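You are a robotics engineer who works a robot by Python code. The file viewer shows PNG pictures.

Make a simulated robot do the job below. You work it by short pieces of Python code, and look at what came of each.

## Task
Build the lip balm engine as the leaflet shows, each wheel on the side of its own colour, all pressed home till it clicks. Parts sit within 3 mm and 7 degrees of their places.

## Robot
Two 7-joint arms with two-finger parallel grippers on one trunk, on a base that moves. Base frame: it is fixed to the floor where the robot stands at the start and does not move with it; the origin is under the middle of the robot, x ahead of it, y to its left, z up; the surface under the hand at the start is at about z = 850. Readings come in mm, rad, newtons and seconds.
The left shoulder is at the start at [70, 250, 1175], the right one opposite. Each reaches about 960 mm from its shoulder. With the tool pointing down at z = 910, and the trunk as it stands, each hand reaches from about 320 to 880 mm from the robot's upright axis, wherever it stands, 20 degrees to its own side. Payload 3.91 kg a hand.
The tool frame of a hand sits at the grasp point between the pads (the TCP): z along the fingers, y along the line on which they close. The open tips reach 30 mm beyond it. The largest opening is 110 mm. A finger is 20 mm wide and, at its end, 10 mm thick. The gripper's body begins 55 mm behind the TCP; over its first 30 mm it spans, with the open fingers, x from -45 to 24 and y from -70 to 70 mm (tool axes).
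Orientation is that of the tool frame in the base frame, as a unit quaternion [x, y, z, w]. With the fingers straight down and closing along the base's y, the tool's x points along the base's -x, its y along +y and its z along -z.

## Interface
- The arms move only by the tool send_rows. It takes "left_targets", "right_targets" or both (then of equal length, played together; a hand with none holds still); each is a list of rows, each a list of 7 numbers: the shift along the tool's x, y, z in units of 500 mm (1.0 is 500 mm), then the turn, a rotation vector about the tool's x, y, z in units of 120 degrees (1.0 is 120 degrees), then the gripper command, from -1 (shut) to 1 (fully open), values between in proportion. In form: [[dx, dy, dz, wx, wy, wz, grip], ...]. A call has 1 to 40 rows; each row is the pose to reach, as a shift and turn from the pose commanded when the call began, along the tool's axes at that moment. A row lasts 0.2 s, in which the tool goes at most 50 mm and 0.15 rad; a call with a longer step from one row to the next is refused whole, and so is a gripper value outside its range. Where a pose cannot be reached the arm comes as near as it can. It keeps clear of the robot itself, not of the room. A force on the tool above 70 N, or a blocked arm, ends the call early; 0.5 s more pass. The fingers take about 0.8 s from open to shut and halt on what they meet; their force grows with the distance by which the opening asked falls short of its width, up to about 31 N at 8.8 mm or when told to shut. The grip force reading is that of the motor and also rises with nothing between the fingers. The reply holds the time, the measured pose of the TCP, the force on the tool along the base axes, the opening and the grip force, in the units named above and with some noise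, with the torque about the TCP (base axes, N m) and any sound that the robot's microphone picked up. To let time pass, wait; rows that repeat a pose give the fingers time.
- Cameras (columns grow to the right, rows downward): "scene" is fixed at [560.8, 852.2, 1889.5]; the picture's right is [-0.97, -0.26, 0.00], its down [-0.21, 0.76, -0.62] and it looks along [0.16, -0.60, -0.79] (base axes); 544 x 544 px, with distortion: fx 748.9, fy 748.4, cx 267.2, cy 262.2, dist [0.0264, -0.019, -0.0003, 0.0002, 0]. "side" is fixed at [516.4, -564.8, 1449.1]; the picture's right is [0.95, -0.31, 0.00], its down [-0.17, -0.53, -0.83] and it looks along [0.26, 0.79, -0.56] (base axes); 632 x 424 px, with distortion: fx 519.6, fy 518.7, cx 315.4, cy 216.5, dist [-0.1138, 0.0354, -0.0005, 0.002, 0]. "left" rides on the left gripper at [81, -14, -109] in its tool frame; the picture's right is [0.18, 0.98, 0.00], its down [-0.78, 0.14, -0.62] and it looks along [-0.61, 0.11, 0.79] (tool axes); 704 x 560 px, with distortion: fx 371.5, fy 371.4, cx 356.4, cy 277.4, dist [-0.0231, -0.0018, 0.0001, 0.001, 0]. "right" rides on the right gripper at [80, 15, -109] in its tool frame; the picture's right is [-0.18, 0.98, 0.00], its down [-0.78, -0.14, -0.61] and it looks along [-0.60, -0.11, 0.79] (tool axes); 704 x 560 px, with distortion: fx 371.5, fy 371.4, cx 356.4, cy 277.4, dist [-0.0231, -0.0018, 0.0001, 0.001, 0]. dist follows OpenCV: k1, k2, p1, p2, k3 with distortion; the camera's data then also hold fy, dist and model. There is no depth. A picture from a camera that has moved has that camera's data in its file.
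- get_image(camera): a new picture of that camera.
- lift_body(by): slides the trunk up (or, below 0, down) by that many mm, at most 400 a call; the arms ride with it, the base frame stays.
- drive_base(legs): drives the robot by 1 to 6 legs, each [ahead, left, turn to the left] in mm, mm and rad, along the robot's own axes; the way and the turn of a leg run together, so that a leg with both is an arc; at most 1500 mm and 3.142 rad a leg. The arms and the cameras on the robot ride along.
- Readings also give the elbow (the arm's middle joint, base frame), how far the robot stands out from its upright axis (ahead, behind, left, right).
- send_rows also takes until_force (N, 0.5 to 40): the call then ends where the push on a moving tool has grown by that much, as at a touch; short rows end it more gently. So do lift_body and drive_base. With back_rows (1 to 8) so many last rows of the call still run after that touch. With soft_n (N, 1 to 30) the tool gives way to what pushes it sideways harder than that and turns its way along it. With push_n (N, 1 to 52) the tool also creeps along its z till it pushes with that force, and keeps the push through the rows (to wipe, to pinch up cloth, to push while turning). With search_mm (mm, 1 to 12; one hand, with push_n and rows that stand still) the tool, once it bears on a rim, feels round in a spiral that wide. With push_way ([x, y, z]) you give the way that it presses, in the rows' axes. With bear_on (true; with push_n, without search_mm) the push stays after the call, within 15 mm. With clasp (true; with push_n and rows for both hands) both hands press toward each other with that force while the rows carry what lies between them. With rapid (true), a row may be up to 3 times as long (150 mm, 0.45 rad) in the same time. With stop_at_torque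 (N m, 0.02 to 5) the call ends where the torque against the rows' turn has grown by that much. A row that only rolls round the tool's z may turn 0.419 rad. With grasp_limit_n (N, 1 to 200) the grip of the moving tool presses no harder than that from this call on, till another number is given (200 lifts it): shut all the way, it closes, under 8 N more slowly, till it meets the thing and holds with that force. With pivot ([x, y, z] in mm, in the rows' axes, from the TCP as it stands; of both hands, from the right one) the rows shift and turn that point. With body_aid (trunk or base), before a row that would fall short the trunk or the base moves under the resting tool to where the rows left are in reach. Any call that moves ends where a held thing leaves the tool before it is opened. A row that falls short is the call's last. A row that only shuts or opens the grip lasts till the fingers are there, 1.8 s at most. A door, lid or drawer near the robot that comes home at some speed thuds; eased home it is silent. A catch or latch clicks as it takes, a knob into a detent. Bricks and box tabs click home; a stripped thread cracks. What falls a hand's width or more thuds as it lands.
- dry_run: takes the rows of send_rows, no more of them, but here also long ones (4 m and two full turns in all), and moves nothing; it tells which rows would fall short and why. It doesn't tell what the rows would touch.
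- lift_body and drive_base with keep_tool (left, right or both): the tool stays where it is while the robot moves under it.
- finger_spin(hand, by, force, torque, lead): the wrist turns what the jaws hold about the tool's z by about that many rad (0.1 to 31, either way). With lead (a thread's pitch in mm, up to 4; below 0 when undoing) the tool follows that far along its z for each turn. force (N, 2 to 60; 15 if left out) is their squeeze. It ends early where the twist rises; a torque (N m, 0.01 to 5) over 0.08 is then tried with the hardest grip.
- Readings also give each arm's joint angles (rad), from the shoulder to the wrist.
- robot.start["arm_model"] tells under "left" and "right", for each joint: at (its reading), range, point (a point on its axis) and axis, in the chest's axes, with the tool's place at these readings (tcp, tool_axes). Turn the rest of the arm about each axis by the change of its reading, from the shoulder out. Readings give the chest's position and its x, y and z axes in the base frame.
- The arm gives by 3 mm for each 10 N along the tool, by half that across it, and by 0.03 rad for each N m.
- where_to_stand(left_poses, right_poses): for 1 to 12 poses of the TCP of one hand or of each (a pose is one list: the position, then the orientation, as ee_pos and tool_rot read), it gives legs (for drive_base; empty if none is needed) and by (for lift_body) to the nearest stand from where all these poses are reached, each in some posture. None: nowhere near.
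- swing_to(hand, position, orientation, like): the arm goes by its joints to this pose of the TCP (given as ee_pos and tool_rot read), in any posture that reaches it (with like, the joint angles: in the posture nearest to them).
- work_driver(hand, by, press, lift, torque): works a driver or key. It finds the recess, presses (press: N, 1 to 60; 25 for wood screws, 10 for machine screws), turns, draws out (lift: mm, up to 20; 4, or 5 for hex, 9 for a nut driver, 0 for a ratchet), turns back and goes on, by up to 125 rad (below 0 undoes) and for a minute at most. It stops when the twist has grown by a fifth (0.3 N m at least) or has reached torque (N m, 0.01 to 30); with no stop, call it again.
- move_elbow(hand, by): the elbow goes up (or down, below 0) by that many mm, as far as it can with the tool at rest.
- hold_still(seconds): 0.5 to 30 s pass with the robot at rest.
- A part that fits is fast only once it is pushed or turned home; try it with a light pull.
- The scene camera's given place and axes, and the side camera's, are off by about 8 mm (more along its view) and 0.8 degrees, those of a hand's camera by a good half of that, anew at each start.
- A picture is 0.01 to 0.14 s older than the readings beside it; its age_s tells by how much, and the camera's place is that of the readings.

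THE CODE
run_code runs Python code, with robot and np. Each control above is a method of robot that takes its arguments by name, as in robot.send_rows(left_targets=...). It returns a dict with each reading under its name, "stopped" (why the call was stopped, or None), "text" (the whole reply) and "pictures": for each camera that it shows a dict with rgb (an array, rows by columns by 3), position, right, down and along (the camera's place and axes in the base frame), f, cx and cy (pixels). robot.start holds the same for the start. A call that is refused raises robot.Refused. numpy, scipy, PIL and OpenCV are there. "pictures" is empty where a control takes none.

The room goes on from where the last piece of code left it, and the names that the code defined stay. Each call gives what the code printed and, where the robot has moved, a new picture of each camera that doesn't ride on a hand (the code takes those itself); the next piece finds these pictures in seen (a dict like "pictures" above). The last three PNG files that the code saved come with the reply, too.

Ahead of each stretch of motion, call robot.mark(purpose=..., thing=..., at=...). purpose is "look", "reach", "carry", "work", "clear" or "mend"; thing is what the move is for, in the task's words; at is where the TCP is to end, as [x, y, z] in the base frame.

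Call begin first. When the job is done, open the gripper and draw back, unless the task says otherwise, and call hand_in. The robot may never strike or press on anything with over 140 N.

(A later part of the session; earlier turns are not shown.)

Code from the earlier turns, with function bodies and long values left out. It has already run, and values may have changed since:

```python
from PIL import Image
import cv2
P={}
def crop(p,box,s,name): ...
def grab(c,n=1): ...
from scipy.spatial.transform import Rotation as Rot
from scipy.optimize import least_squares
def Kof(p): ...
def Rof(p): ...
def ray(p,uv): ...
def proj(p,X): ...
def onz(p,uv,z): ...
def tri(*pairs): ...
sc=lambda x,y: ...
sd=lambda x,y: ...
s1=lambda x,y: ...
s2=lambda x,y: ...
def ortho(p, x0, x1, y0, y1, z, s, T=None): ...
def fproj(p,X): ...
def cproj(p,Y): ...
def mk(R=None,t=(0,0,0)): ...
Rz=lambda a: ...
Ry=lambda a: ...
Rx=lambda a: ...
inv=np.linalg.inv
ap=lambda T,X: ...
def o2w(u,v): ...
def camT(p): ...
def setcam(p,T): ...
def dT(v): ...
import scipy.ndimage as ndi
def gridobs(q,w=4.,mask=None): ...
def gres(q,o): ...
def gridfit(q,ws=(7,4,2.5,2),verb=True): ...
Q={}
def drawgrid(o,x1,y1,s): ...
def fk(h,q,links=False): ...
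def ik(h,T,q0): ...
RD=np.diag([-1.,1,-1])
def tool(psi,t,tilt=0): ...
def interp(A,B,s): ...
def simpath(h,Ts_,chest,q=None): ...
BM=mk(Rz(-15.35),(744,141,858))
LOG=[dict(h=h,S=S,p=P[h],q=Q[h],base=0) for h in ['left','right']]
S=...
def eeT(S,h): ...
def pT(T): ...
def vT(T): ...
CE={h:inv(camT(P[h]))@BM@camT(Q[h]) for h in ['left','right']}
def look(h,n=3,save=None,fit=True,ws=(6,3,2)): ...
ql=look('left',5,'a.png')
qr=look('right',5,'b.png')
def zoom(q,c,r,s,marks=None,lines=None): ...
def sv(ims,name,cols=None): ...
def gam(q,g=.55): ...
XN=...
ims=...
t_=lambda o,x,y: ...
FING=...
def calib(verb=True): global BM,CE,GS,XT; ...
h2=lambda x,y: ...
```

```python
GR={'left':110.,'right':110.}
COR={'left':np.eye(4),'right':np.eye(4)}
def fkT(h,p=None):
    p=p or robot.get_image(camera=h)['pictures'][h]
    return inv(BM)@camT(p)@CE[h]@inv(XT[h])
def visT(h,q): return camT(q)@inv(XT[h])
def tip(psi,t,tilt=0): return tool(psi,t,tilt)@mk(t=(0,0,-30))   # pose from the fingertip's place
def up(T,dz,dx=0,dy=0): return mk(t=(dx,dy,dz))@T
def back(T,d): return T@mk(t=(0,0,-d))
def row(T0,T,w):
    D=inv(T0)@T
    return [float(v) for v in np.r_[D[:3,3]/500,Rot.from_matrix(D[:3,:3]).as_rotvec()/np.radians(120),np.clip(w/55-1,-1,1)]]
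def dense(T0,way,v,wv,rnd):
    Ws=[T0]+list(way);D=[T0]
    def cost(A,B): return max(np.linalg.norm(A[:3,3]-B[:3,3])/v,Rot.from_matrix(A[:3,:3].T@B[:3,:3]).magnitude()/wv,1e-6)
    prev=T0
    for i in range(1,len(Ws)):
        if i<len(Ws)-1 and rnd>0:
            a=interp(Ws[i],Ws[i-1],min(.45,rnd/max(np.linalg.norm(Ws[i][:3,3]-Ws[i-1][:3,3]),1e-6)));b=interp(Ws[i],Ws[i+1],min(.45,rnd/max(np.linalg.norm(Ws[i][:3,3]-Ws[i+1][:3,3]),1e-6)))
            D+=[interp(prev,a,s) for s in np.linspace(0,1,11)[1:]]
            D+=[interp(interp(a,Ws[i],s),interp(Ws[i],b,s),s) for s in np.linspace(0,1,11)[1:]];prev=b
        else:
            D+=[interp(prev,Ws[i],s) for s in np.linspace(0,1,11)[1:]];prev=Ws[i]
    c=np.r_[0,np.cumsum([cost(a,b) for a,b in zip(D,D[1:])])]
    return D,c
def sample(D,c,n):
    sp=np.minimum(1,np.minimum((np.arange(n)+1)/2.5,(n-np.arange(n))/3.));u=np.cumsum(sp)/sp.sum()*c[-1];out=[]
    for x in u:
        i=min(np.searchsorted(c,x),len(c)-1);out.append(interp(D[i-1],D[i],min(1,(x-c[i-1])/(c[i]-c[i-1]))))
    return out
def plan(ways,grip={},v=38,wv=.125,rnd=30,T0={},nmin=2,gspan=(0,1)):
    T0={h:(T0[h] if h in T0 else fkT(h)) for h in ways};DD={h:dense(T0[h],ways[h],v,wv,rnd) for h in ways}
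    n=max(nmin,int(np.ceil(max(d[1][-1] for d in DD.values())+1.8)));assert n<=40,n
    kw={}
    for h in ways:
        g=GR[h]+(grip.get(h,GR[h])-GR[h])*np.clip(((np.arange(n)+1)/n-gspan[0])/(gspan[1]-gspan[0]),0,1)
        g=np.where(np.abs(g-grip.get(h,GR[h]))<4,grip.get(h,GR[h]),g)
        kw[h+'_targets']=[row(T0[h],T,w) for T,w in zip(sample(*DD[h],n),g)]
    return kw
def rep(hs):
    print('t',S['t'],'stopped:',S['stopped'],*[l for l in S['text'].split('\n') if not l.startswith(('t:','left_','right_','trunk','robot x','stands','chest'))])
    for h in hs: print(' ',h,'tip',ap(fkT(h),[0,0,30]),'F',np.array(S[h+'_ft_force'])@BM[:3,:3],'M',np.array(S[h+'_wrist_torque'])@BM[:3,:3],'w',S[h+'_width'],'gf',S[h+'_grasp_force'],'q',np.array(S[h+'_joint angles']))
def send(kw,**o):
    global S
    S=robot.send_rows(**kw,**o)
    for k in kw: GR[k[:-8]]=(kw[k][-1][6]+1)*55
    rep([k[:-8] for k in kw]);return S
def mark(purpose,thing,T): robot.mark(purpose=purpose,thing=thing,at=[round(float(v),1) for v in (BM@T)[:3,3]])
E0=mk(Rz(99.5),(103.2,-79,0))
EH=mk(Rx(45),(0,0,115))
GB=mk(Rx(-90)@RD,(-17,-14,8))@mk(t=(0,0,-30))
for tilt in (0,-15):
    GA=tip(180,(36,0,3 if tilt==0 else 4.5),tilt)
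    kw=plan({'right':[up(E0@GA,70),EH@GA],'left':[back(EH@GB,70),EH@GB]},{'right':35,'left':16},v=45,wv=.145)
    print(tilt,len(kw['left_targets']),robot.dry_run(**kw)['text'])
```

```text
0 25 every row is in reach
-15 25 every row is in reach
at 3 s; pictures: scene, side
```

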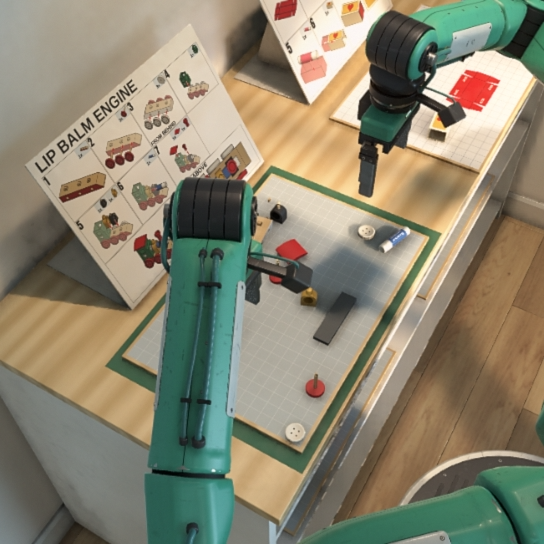

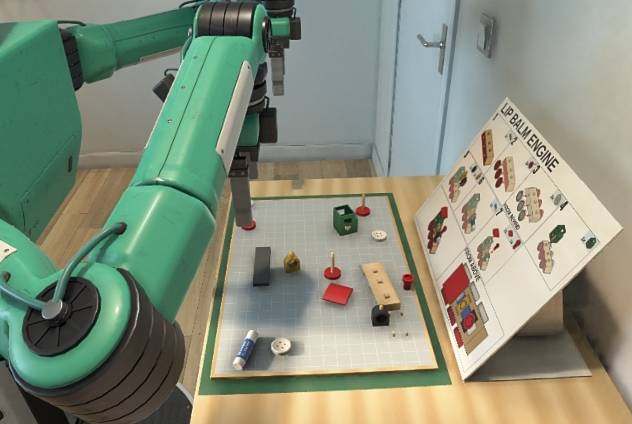

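```python
GA=tip(180,(36,0,4.5),-15)
mark('reach','chassis',E0@GA)
send(plan({'right':[up(E0@GA,62)]},{'right':58}))
qr=look('right',4,'a.png');calib()
print(pT(visT('right',qr)),pT(up(E0@GA,62)))
```

```text
t 6.5 stopped: None right joints allow a turn about the tool's z of: [3.665, -2.269]
  right tip [ 97.19 -43.65  66.54] F [ 0.36  0.2  -0.2 ] M [-0.03  0.04  0.  ] w 58.2 gf 0.1 q [ 1.56  0.18 -1.66  1.26 -1.72  1.69 -0.66]
grid n 239 in 231 med 0.063 moved [ 0.05  0.02 -0.12] [ 0.23  0.32 -1.28]
right LOG 4 cam in ee [  81.12   14.84 -109.02  -37.99    0.16  100.34]
BM [739.41 141.05 856.02 -15.41] CE [ 0.61  0.01  0.11 -0.67  1.31  0.58] [ 0.49 -0.26 -0.36  1.72 -1.48  4.16] dX [-0.12  0.15  0.08 -0.11 -0.11  0.02] hw 9.221824910801091 scale 0.9987400426777054
left [-0.24 -0.18 -1.24 -0.28  1.38  0.43]
right [-0.65  0.57  0.12  0.4   0.86  0.79]
left [ 0.17 -0.06 -0.46  0.38 -0.29  0.15]
right [ 0.87 -0.15  0.95 -0.26  0.11 -0.89]
right [-0.15 -0.17  0.66 -0.1  -0.15  0.67]
fing [ 1.27  0.93 -1.36  0.82  0.16 -0.85 -0.05 -0.96  0.27 -0.21 -0.41 -1.45  0.1  -0.03 -0.1   2.02]
[ 96.03 -35.07  96.4  179.81  15.16  99.47] [ 95.98 -35.84  95.48 180.    15.    99.5 ]
at 7 s; pictures: scene, side, a.png
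```

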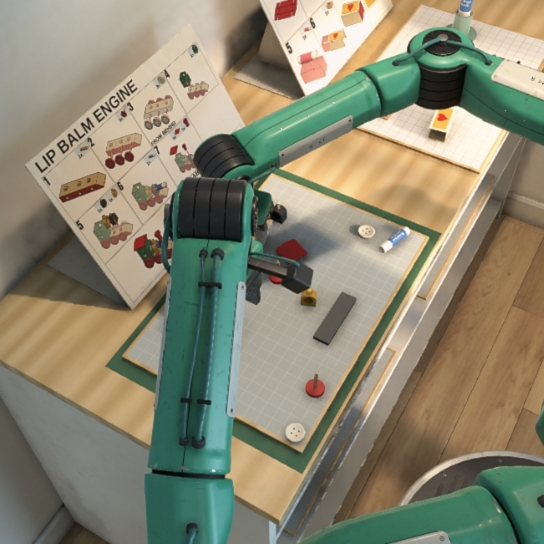

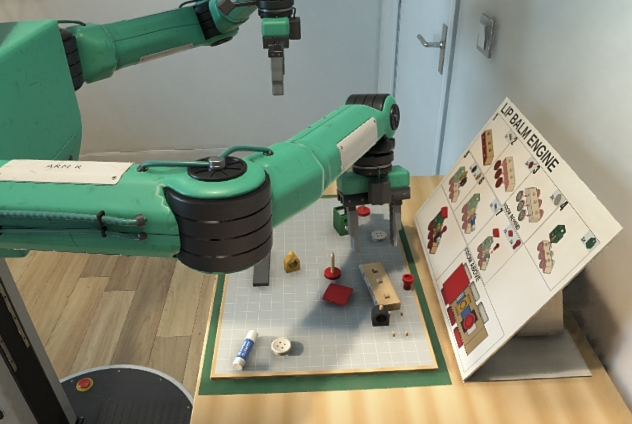

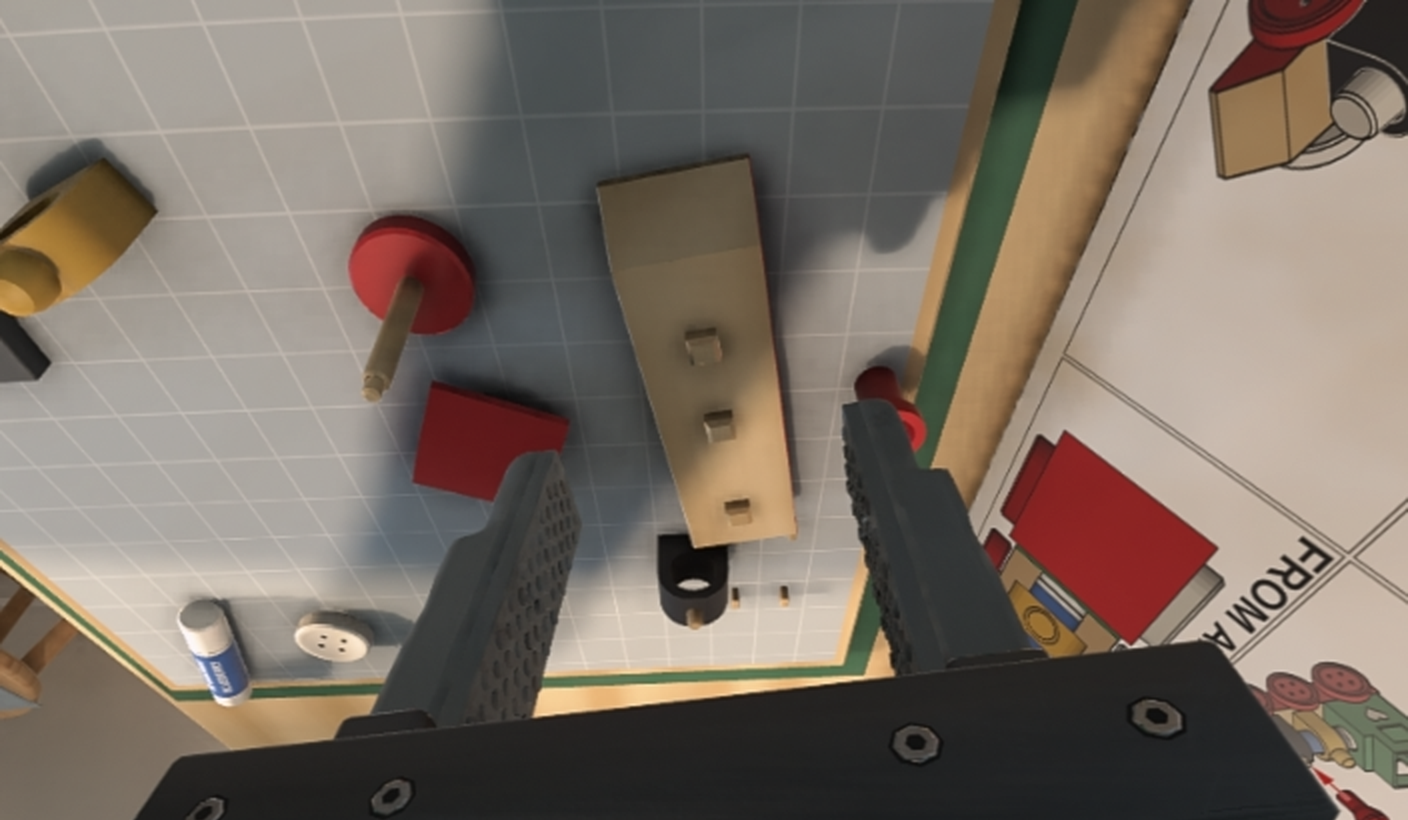

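```python
from scipy.spatial import ConvexHull
I4=np.eye(4)
def prism(poly,z0,z1,T=I4,n=12,nz=8): return dict(k='p',poly=np.array(poly,float),z=(z0,z1),T=T,n=n,nz=nz)
def box(x0,x1,y0,y1,z0,z1,T=I4,n=5,nz=4): return prism([(x0,y0),(x1,y0),(x1,y1),(x0,y1)],z0,z1,T,n,nz)
def cyl(r,z0,z1,T=I4,r1=None,n=32,nz=6): return dict(k='c',r=(r,r if r1 is None else r1),z=(z0,z1),T=T,n=n,nz=nz)
def circ(r,T=I4,n=20): return dict(k='o',r=r,T=T,n=n)
def xf(T,M): return [dict(m,T=T@m['T']) for m in M]
def edges(M,cam):
    X=[];Tn=[]
    for m in M:
        x=[];t=[]
        def seg(a,b,n):
            a=np.array(a,float);b=np.array(b,float);s=(np.arange(n)+1)/(n+1);x.append(a+s[:,None]*(b-a));t.append(np.tile((b-a)/(np.linalg.norm(b-a)+1e-9),(n,1)))
        def cir(r,z,n):
            a=np.arange(n)*2*np.pi/n;x.append(np.c_[r*np.cos(a),r*np.sin(a),np.full(n,z)]);t.append(np.c_[-np.sin(a),np.cos(a),np.zeros(n)])
        if m['k']=='p':
            pl=m['poly']
            for i in range(len(pl)):
                a,b=pl[i],pl[(i+1)%len(pl)];n=m['n'][i] if np.ndim(m['n']) else m['n']
                for z in m['z']: seg([*a,z],[*b,z],n)
                seg([*a,m['z'][0]],[*a,m['z'][1]],m['nz'][i] if np.ndim(m['nz']) else m['nz'])
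        elif m['k']=='c':
            for r,z in zip(m['r'],m['z']): cir(r,z,m['n'])
            c=ap(inv(m['T']),cam);a0=np.arctan2(c[1],c[0]);rc=m['r'][0]+(m['r'][1]-m['r'][0])*(c[2]-m['z'][0])/(m['z'][1]-m['z'][0]);da=np.arccos(np.clip(rc/np.hypot(*c[:2]),-1,1))
            for a in(a0+da,a0-da): seg(*[[r*np.cos(a),r*np.sin(a),z] for r,z in zip(m['r'],m['z'])],m['nz'])
        else: cir(m['r'],0,m['n'])
        X.append(ap(m['T'],np.vstack(x)));Tn.append(np.vstack(t)@m['T'][:3,:3].T)
    return np.vstack(X),np.vstack(Tn)
def visible(X,cam,M,eps=.06):
    vis=np.ones(len(X),bool)
    for m in M:
        if m['k']=='p': V=np.vstack([np.c_[m['poly'],np.full(len(m['poly']),z)] for z in m['z']])
        elif m['k']=='c': a=np.arange(24)*np.pi/12;V=np.vstack([np.c_[r*np.cos(a),r*np.sin(a),np.full(24,z)] for r,z in zip(m['r'],m['z'])])
        else: continue
        E=ConvexHull(ap(m['T'],V)).equations
        a=X@E[:,:3].T+E[:,3]+eps;d=(cam-X)@E[:,:3].T
        with np.errstate(all='ignore'): s=-a/d
        lo=np.where(d<0,s,0).max(1).clip(0);hi=np.where(d>0,s,1).min(1).clip(None,1)
        vis&=~(lo<hi)
    return vis
def handM(T,w):
    M=[box(-45,25.5,-75,75,-100,-54)]
    for s in(-1,1): M+=[box(-10.7,10.7,s*(w/2-.5),s*(w/2+11),-60,30.7),box(-11,11,s*(w/2),s*(w/2+18),-60,8),box(-12,12,s*(w/2),s*(w/2+21),-60,-20)]
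    return xf(T,M)
def occ(q):
    if 'i' not in q: return q.get('occ',[])
    L=LOG[q['i']];return handM(visT(L['h'],q),L['S'][L['h']+'_width'])+q.get('occ',[])
def eobs(q,M,w,extra=[],thr=2.):
    X,Tn=edges(M,q['position']);v=visible(X,q['position'],M+occ(q)+extra)
    uv=fproj(q,X);t=fproj(q,X+.2*Tn)-uv;t/=np.linalg.norm(t,axis=1)[:,None]+1e-9;n=np.c_[-t[:,1],t[:,0]]
    Hh,Ww=q['rgb'].shape[:2];v&=(uv[:,0]>w+3)&(uv[:,0]<Ww-w-4)&(uv[:,1]>w+3)&(uv[:,1]<Hh-w-4)
    ds=np.arange(-w-2,w+2.01,.25);g=q['rgb'].astype(np.float32)
    pr=0
    for o in(-1,0,1):
        pp=(uv[:,None]+ds[None,:,None]*n[:,None]+o*.7*t[:,None]).astype(np.float32);pr=pr+cv2.remap(g,pp[...,0],pp[...,1],cv2.INTER_CUBIC)/3
    gm=np.linalg.norm(ndi.gaussian_filter1d(pr,2.,axis=1,order=1,mode='nearest'),axis=2)*4
    pk=(gm>=np.roll(gm,1,1))&(gm>np.roll(gm,-1,1))&(np.abs(ds)<=w)
    sc_=np.where(pk,gm*np.exp(-.5*(ds/w)**2),0);i=sc_.argmax(1).clip(1,len(ds)-2);k=np.arange(len(X))
    v&=sc_[k,i]>thr
    d=ds[i]+.125*(gm[k,i-1]-gm[k,i+1])/(gm[k,i-1]-2*gm[k,i]+gm[k,i+1]-1e-9)
    return np.where(v)[0],(uv+d[:,None]*n)[v],n[v],np.clip(gm[k,i][v]/15,.25,1)
def efit(model,x0,qs,sig,ws=(5,3,2,1.5),extra=[],verb=True):
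    x=np.array(x0,float);x0=x.copy();sig=np.array(sig,float)
    for w in ws:
        O=[eobs(q,model(x),w,extra) for q in qs]
        def f(x):
            M=model(x)
            return np.concatenate([((fproj(q,edges(M,q['position'])[0][i])-uv)*n).sum(1)*wt for q,(i,uv,n,wt) in zip(qs,O)]+[np.tile((x-x0)/sig*.1,16)])
        s=least_squares(f,x,loss='cauchy',f_scale=max(.3,w/5),max_nfev=15);x=s.x
    if verb: print('fit',x,'n',[len(o[0]) for o in O],'med',np.median(np.abs(s.fun[:-16*len(x)])).round(2))
    return x
def show(q,M,size=700,extra=[],r=None,g=1):
    X,_=edges(M,q['position']);v=visible(X,q['position'],M+occ(q)+extra);uv=fproj(q,X)
    uu=uv[v] if v.any() else uv;uu=np.clip(uu,0,q['rgb'].shape[1::-1])
    c=(uu.min(0)+uu.max(0))/2;r=r or int(np.ptp(uu,axis=0).max()/2+12);s=size/2/r
    im=cv2.resize(zoom(gam(q,g),c,r,s),(size,size));o=np.round(c-r)
    for p in uv[v]: cv2.circle(im,tuple(int(a) for a in np.clip((p-o)*s*16,-1e6,1e6)),20,(0,255,255),-1,cv2.LINE_AA,4)
    return im
Q['left']['i']=0;Q['right']['i']=1
def chassisM(c):
    xr,xw,xt,H,ht,W,sp,hz,hr,p3,p2,p1,pw,ph=c
    M=[prism([(xr,0),(xt,0),(xt,ht),(xw,H),(xr,H)],-W/2,W/2,mk(Rx(90)),n=[30,0,8,30,6],nz=10)]
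    M+=[box(p-pw/2,p+pw/2,-pw/2,pw/2,H,H+ph,n=3,nz=2) for p in(p3,p2,p1)]
    M+=[circ(hr,mk(Rx(90),(k*sp,s*W/2,hz))) for k in(-1,0,1) for s in(-1,1)]
    return M
for uv,z in [((598,185),1.5),((750,155),1.5),((615,270),15.5),((760,245),15.5),((694,547),15.5),((795,535),15.5),((704,352),19.5)]: print(ap(inv(E0),onz(qr,h2(*uv),z)))
qs=[LOG[2]['q'],LOG[3]['q'],qr,Q['scene'],Q['side']]
c0=[-54,54,70,15.5,1.5,35,36.3,7,3,-36.5,2,30.5,7,4]
m=lambda x:xf(mk(Rz(x[2]),(x[0],x[1],0)),chassisM(x[3:]))
x=efit(m,[103.2,-79,99.5]+c0,qs,[2]*17)
sv([show(q,m(x)) for q in qs[:4]],'a.png',2)
```

```text
[67.74 17.08  1.5 ]
[ 67.69 -18.94   1.5 ]
[53.84 16.27 15.5 ]
[ 53.37 -18.34  15.5 ]
[-54.35  18.18  15.5 ]
[-55.61 -17.25  15.5 ]
[29.32 -0.57 19.5 ]
fit [103.22 -78.79  99.17 -54.56  53.63  67.75  15.79   0.18  36.14  36.39  10.62   0.05 -36.88   1.65  29.59   8.09   0.24] n [277, 276, 201, 286, 276] med 0.21
at 7 s; pictures: a.png
```

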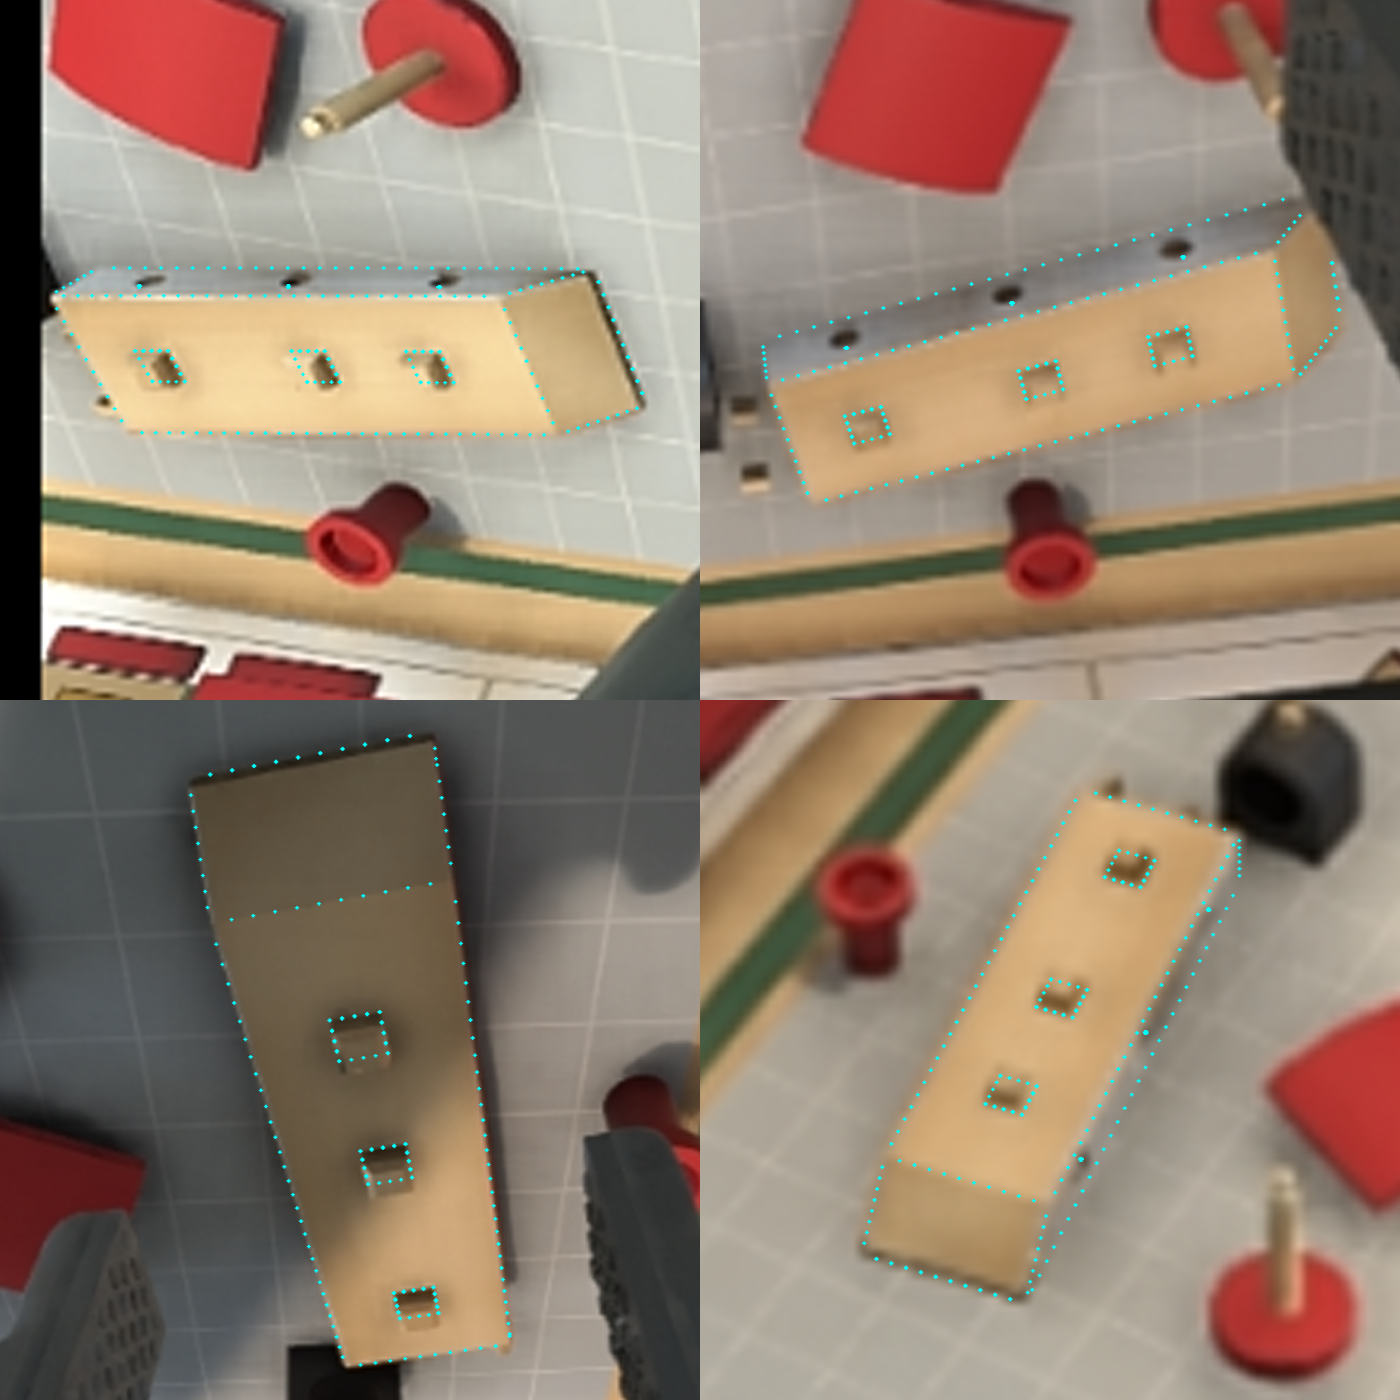

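```python
c0=[-54.5,53.6,67.8,15.8,1.8,36,36.3,7,3,-36.6,1.8,29.6,7,4]
x=efit(m,[103.2,-78.8,99.2]+c0,qs[:3],[.5]*17,ws=(1.5,1.2,1))
CH=x[3:];E0=mk(Rz(x[2]),(x[0],x[1],0))
ims=[show(qr,m(x),500)]
def redM(c):
    R,t,ra,la,rt,lt=c
    return [cyl(R,0,t,nz=1),cyl(ra,t,la,n=8,nz=14),cyl(rt,la,lt,n=8,nz=2)]
for k,prs in {'r1':[(qr,(372,394)),(LOG[2]['q'],(114,313))],'r2':[(LOG[3]['q'],(1347,528)),(LOG[2]['q'],(522,502))]}.items(): print(k,tri(*[(q,h2(*u)) for q,u in prs]))
m=lambda x:xf(mk(t=(x[0],x[1],0)),redM(x[2:]))
x=efit(m,[25.7,-35.5,15,6,2.8,45,1.8,50],[qr,LOG[2]['q'],Q['left']],[1,1,.5,.5,.1,.3,.1,.5],ws=(3,2,1.5,1.2))
RW=x[2:];R1=x[:2]
ims+=[show(q,m(x),500) for q in [qr,LOG[2]['q']]]
m=lambda x:xf(mk(t=(x[0],x[1],0)),redM(RW))
R2=efit(m,[103,160],[LOG[2]['q'],LOG[3]['q'],Q['scene'],Q['side']],[2,2],ws=(3,2,1.5));ims+=[show(q,m(R2),500) for q in [LOG[2]['q'],LOG[3]['q']]]
R3=efit(m,[-132,124],[Q['left'],LOG[3]['q'],Q['scene'],Q['side']],[2,2],ws=(3,2,1.5));ims+=[show(Q['left'],m(R3),500)]
sv(ims,'a.png',3)
```

```text
fit [103.29 -79.06  99.15 -54.31  53.88  67.95  15.78   2.93  36.16  36.05   7.33   2.99 -36.66   1.89  29.8    8.17   3.65] n [265, 268, 188] med 0.14
r1 (array([ 26.01, -35.79,  48.34]), [0.3, 0.3])
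r2 (array([102.48, 161.41,  47.21]), [0.0, 0.0])
fit [ 26.01 -35.8   14.91   6.64   2.89  44.66   1.81  49.03] n [96, 104, 101] med 0.2
fit [102.96 161.16] n [101, 101, 103, 104] med 0.25
fit [-132.53  124.73] n [103, 28, 101, 106] med 0.25
at 7 s; pictures: a.png
```

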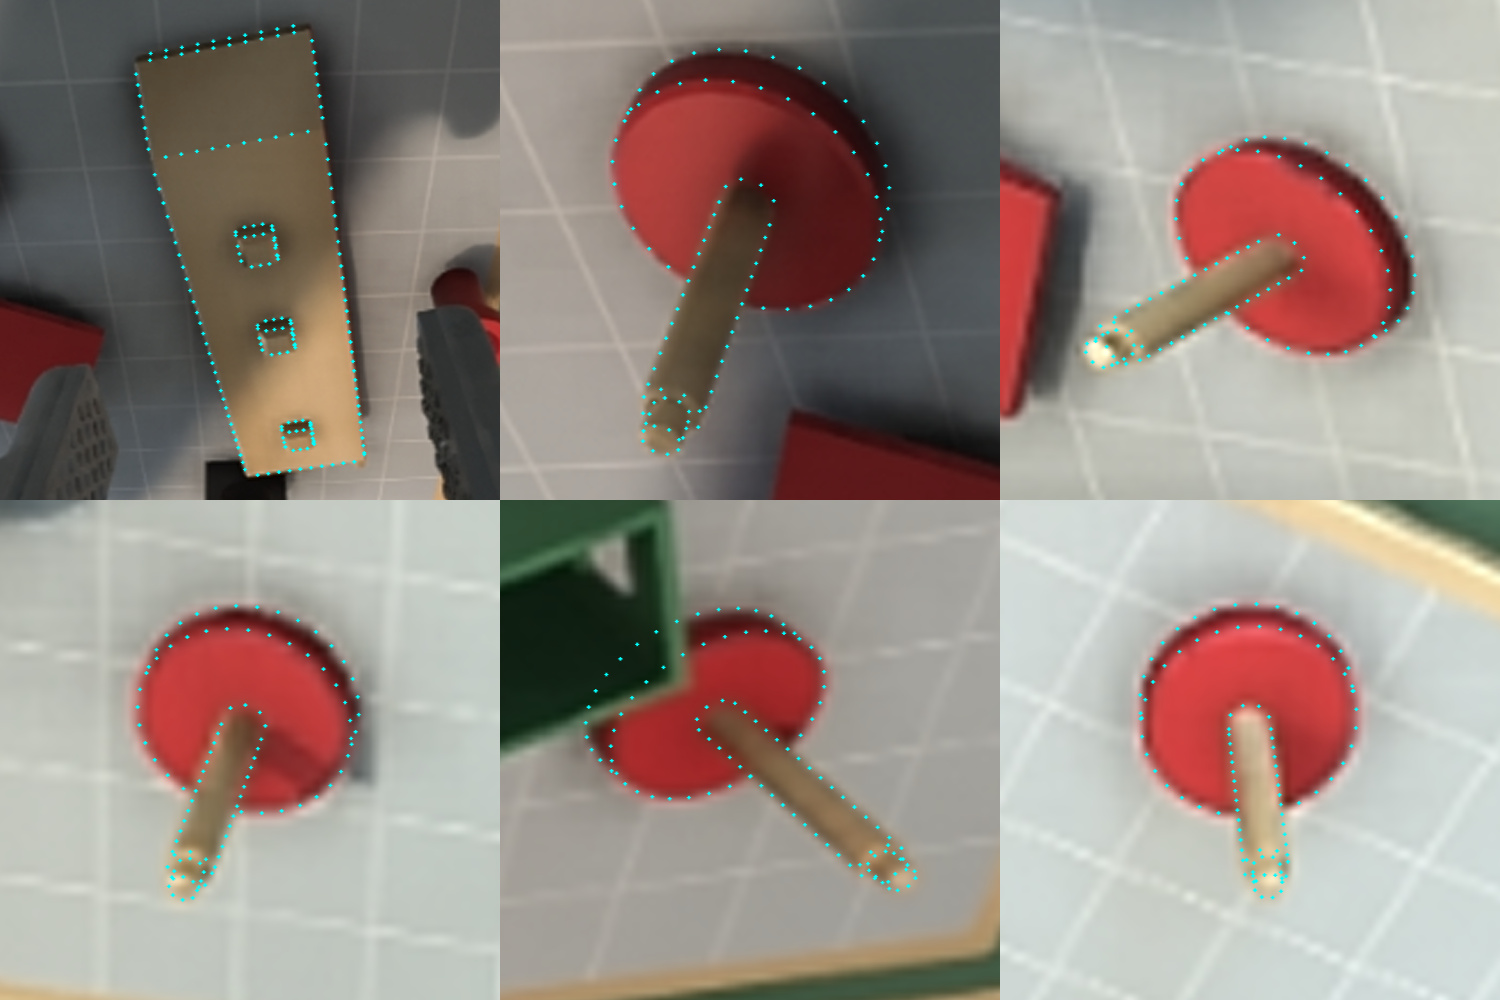

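```python
def grip(h,w,n=1,**o): return send({h+'_targets':[[0,0,0,0,0,0,float(w/55-1)]]*n},**o)
send(plan({'right':[E0@GA]},v=25,T0={'right':visT('right',qr)}))
qr=look('right',3);print(pT(inv(E0@GA)@visT('right',qr)))
grip('right',0,2)
qr=look('right',3,'a.png');print(pT(inv(E0@GA)@visT('right',qr)))
m=lambda x:xf(E0@dT(x),chassisM(CH))
x=efit(m,np.zeros(6),[qr],[.3,.3,1,1,1,.3],ws=(3,2,1.5))
GAm=inv(E0@dT(x))@visT('right',qr);print(pT(GAm),pT(GA))
sv(show(qr,m(x)),'b.png')
```

```text
t 7.8 stopped: None right joints allow a turn about the tool's z of: [3.84, -2.269]
  right tip [ 95.89 -41.85   5.67] F [ 0.26 -0.55  1.5 ] M [-0.1  -0.07 -0.04] w 58.2 gf 0.0 q [ 1.48  0.17 -1.7   1.23 -1.77  1.61 -0.66]
grid n 154 in 145 med 0.048 moved [ 0.02  0.05 -0.17] [ 0.94 -0.24  1.27]
right LOG 5 cam in ee [  81.48   14.64 -112.05  -37.95    0.07  100.26]
[ 0.73 -0.47 -0.44  0.04  0.23 -0.41]
t 8.8 stopped: None right joints allow a turn about the tool's z of: [3.84, -2.269]
  right tip [ 96.28 -43.11   5.57] F [1.6  0.23 2.4 ] M [ 0.02 -0.05 -0.02] w 35.6 gf 30.7 q [ 1.48  0.17 -1.7   1.23 -1.77  1.61 -0.66]
grid n 149 in 140 med 0.041 moved [-0.    0.09 -0.08] [ 1.07 -0.95  0.28]
right LOG 6 cam in ee [  81.42   15.72 -109.56  -37.94    0.05  100.19]
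[ 0.56  0.16 -0.39  0.01  0.2  -0.19]
fit [ 0.12  0.19 -0.15  0.03  0.46  0.21] n [123] med 0.16
[ 44.27  -0.43  33.65 179.93  14.61   0.32] [ 43.76  -0.    33.48 180.    15.    -0.  ]
at 9 s; pictures: scene, side, a.png, b.png
```

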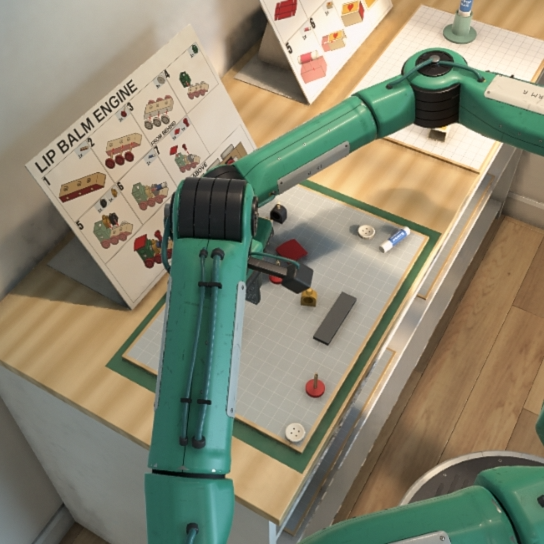

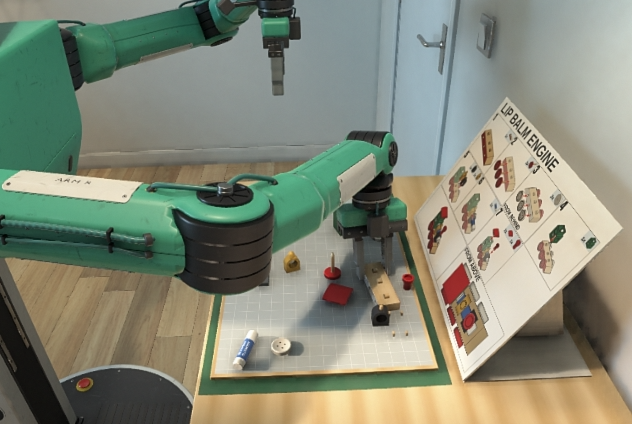

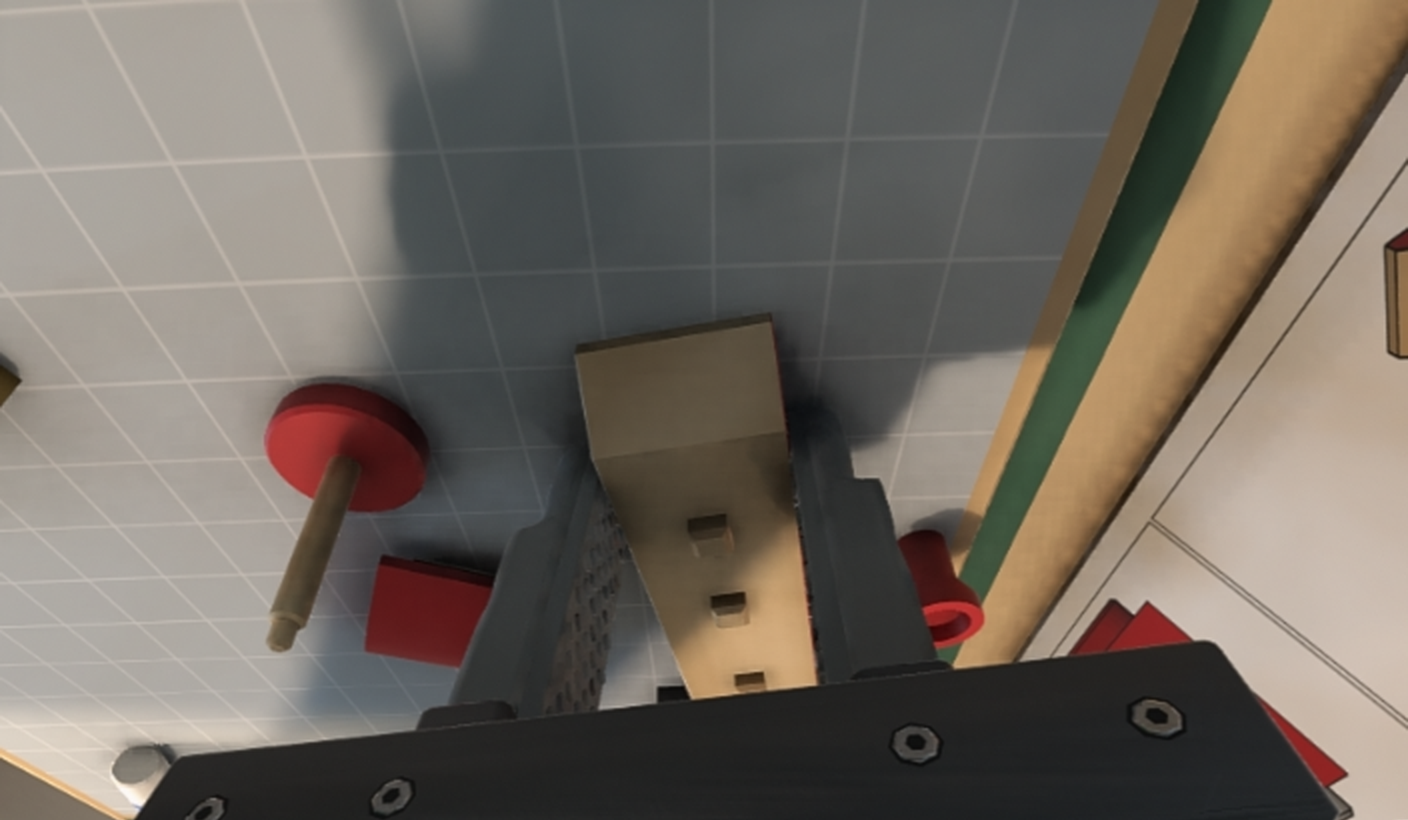

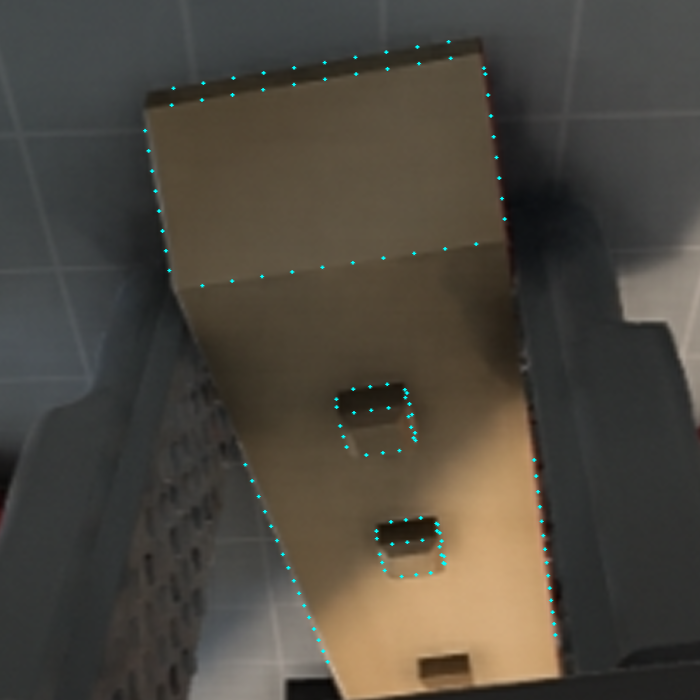

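```python
EH=mk(Rx(45),(0,-10,110))
mark('carry','chassis',EH@GAm)
T0r=visT('right',qr)
kw=plan({'right':[up(T0r,85),EH@GAm],'left':[back(EH@GB,62)]},{'left':38},T0={'right':T0r,'left':visT('left',ql)})
print(robot.dry_run(**kw)['text'])
send(kw)
qr=look('right',4,'b.png');ql=look('left',4,'a.png')
```

```text
every row is in reach
t 13.8 stopped: None left joints allow a turn about the tool's z of: [4.014, -1.92] right joints allow a turn about the tool's z of: [2.967, -3.665]
  right tip [ 36.97 -12.62 112.78] F [-0.6  -0.06 -0.3 ] M [-0.02 -0.01 -0.04] w 35.6 gf 30.9 q [ 1.29  0.53 -1.27  1.45 -1.12  1.29  0.7 ]
  left tip [-17.36  17.95 150.45] F [ 0.21 -0.77 -0.5 ] M [0.02 0.01 0.  ] w 38.2 gf 0.2 q [ 1.2   0.67 -1.11  1.87  1.7  -1.15  1.08]
grid n 215 in 212 med 0.04 moved [-0.    0.06  0.  ] [ 3.53 -0.03 -3.13]
right LOG 7 cam in ee [  81.83   12.79 -107.09  -37.98    0.11  100.27]
grid n 314 in 297 med 0.044 moved [-0.06  0.09  0.08] [ 0.93 -0.34 -0.99]
left LOG 8 cam in ee [  80.34  -14.68 -109.33  -38.02   -0.06   79.78]
at 14 s; pictures: scene, side, b.png, a.png
```

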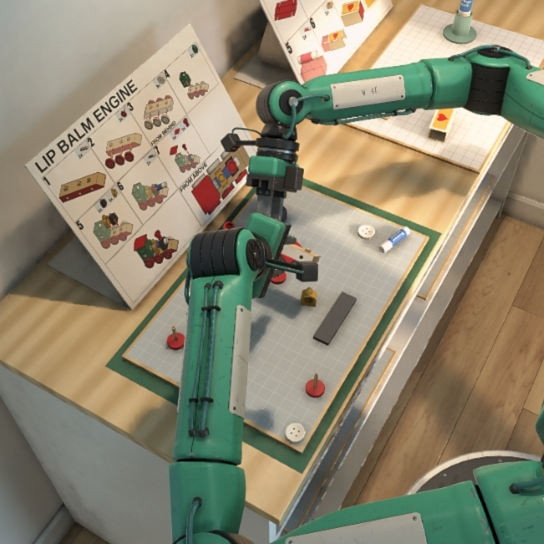

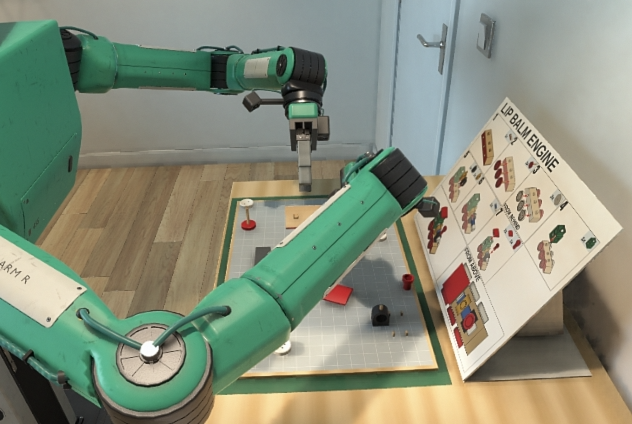

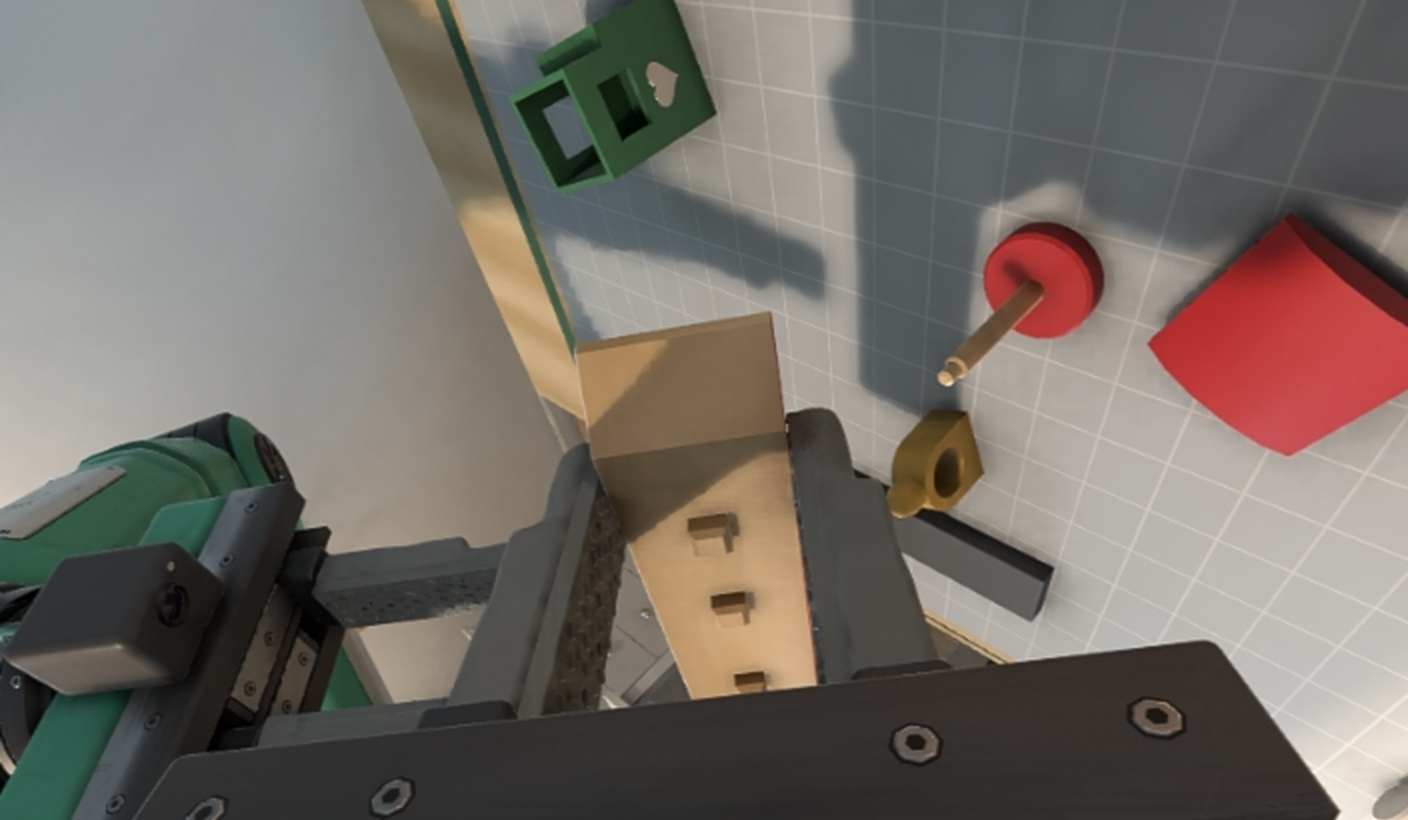

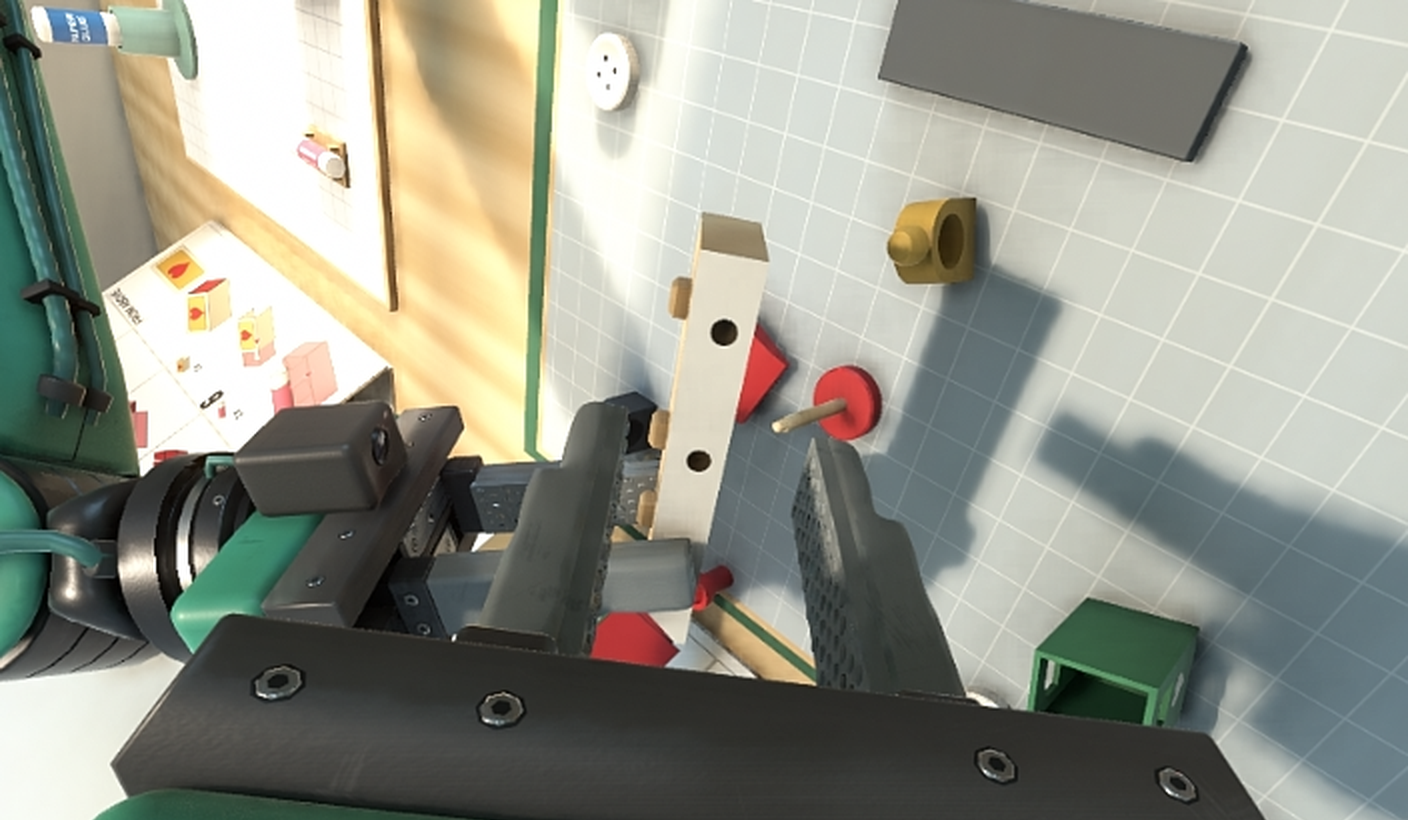

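```python
Eh=visT('right',qr)@inv(GAm)
ex=handM(visT('right',qr),36)
m=lambda x:xf(Eh@dT(x[:6]),chassisM(x[6:] if len(x)>6 else CH))
x=efit(m,np.zeros(6),[qr,ql],[1]*6,ws=(3,2,1.5),extra=ex)
x=efit(m,np.r_[x,CH],[qr,ql],[1]*6+[.2]*14,ws=(1.5,1.2),extra=ex)
sv([show(ql,m(x),800,ex),show(qr,m(x),800)],'a.png')
CH=x[6:];Eh=Eh@dT(x[:6]);print(pT(Eh))
m=lambda x:xf(mk(t=(x[0],x[1],0)),redM(x[2:]))
qs=[qr,ql,LOG[4]['q'],LOG[6]['q']]
x=efit(m,np.r_[R1,RW],qs,[1,1,.5,.5,.1,.3,.1,.5],ws=(2,1.5,1.2));R1=x[:2];RW=x[2:]
sv([show(q,m(x),600) for q in qs],'b.png',2)
```

```text
fit [-0.44 -0.27 -0.1   0.21 -0.13 -0.14] n [124, 214] med 0.22
fit [ -0.12  -0.25  -0.05   0.07  -0.08  -0.3  -54.08  54.03  68.04  16.02   2.99  36.25  36.1    7.03   3.23 -36.55   1.91  29.93   8.13   3.53] n [117, 218] med 0.12
[  2.15 -13.02 108.3   45.18  -0.04  -0.32]
fit [ 26.05 -35.67  14.91   6.84   2.89  44.55   1.93  49.12] n [92, 95, 97, 81] med 0.21
at 14 s; pictures: a.png, b.png
```

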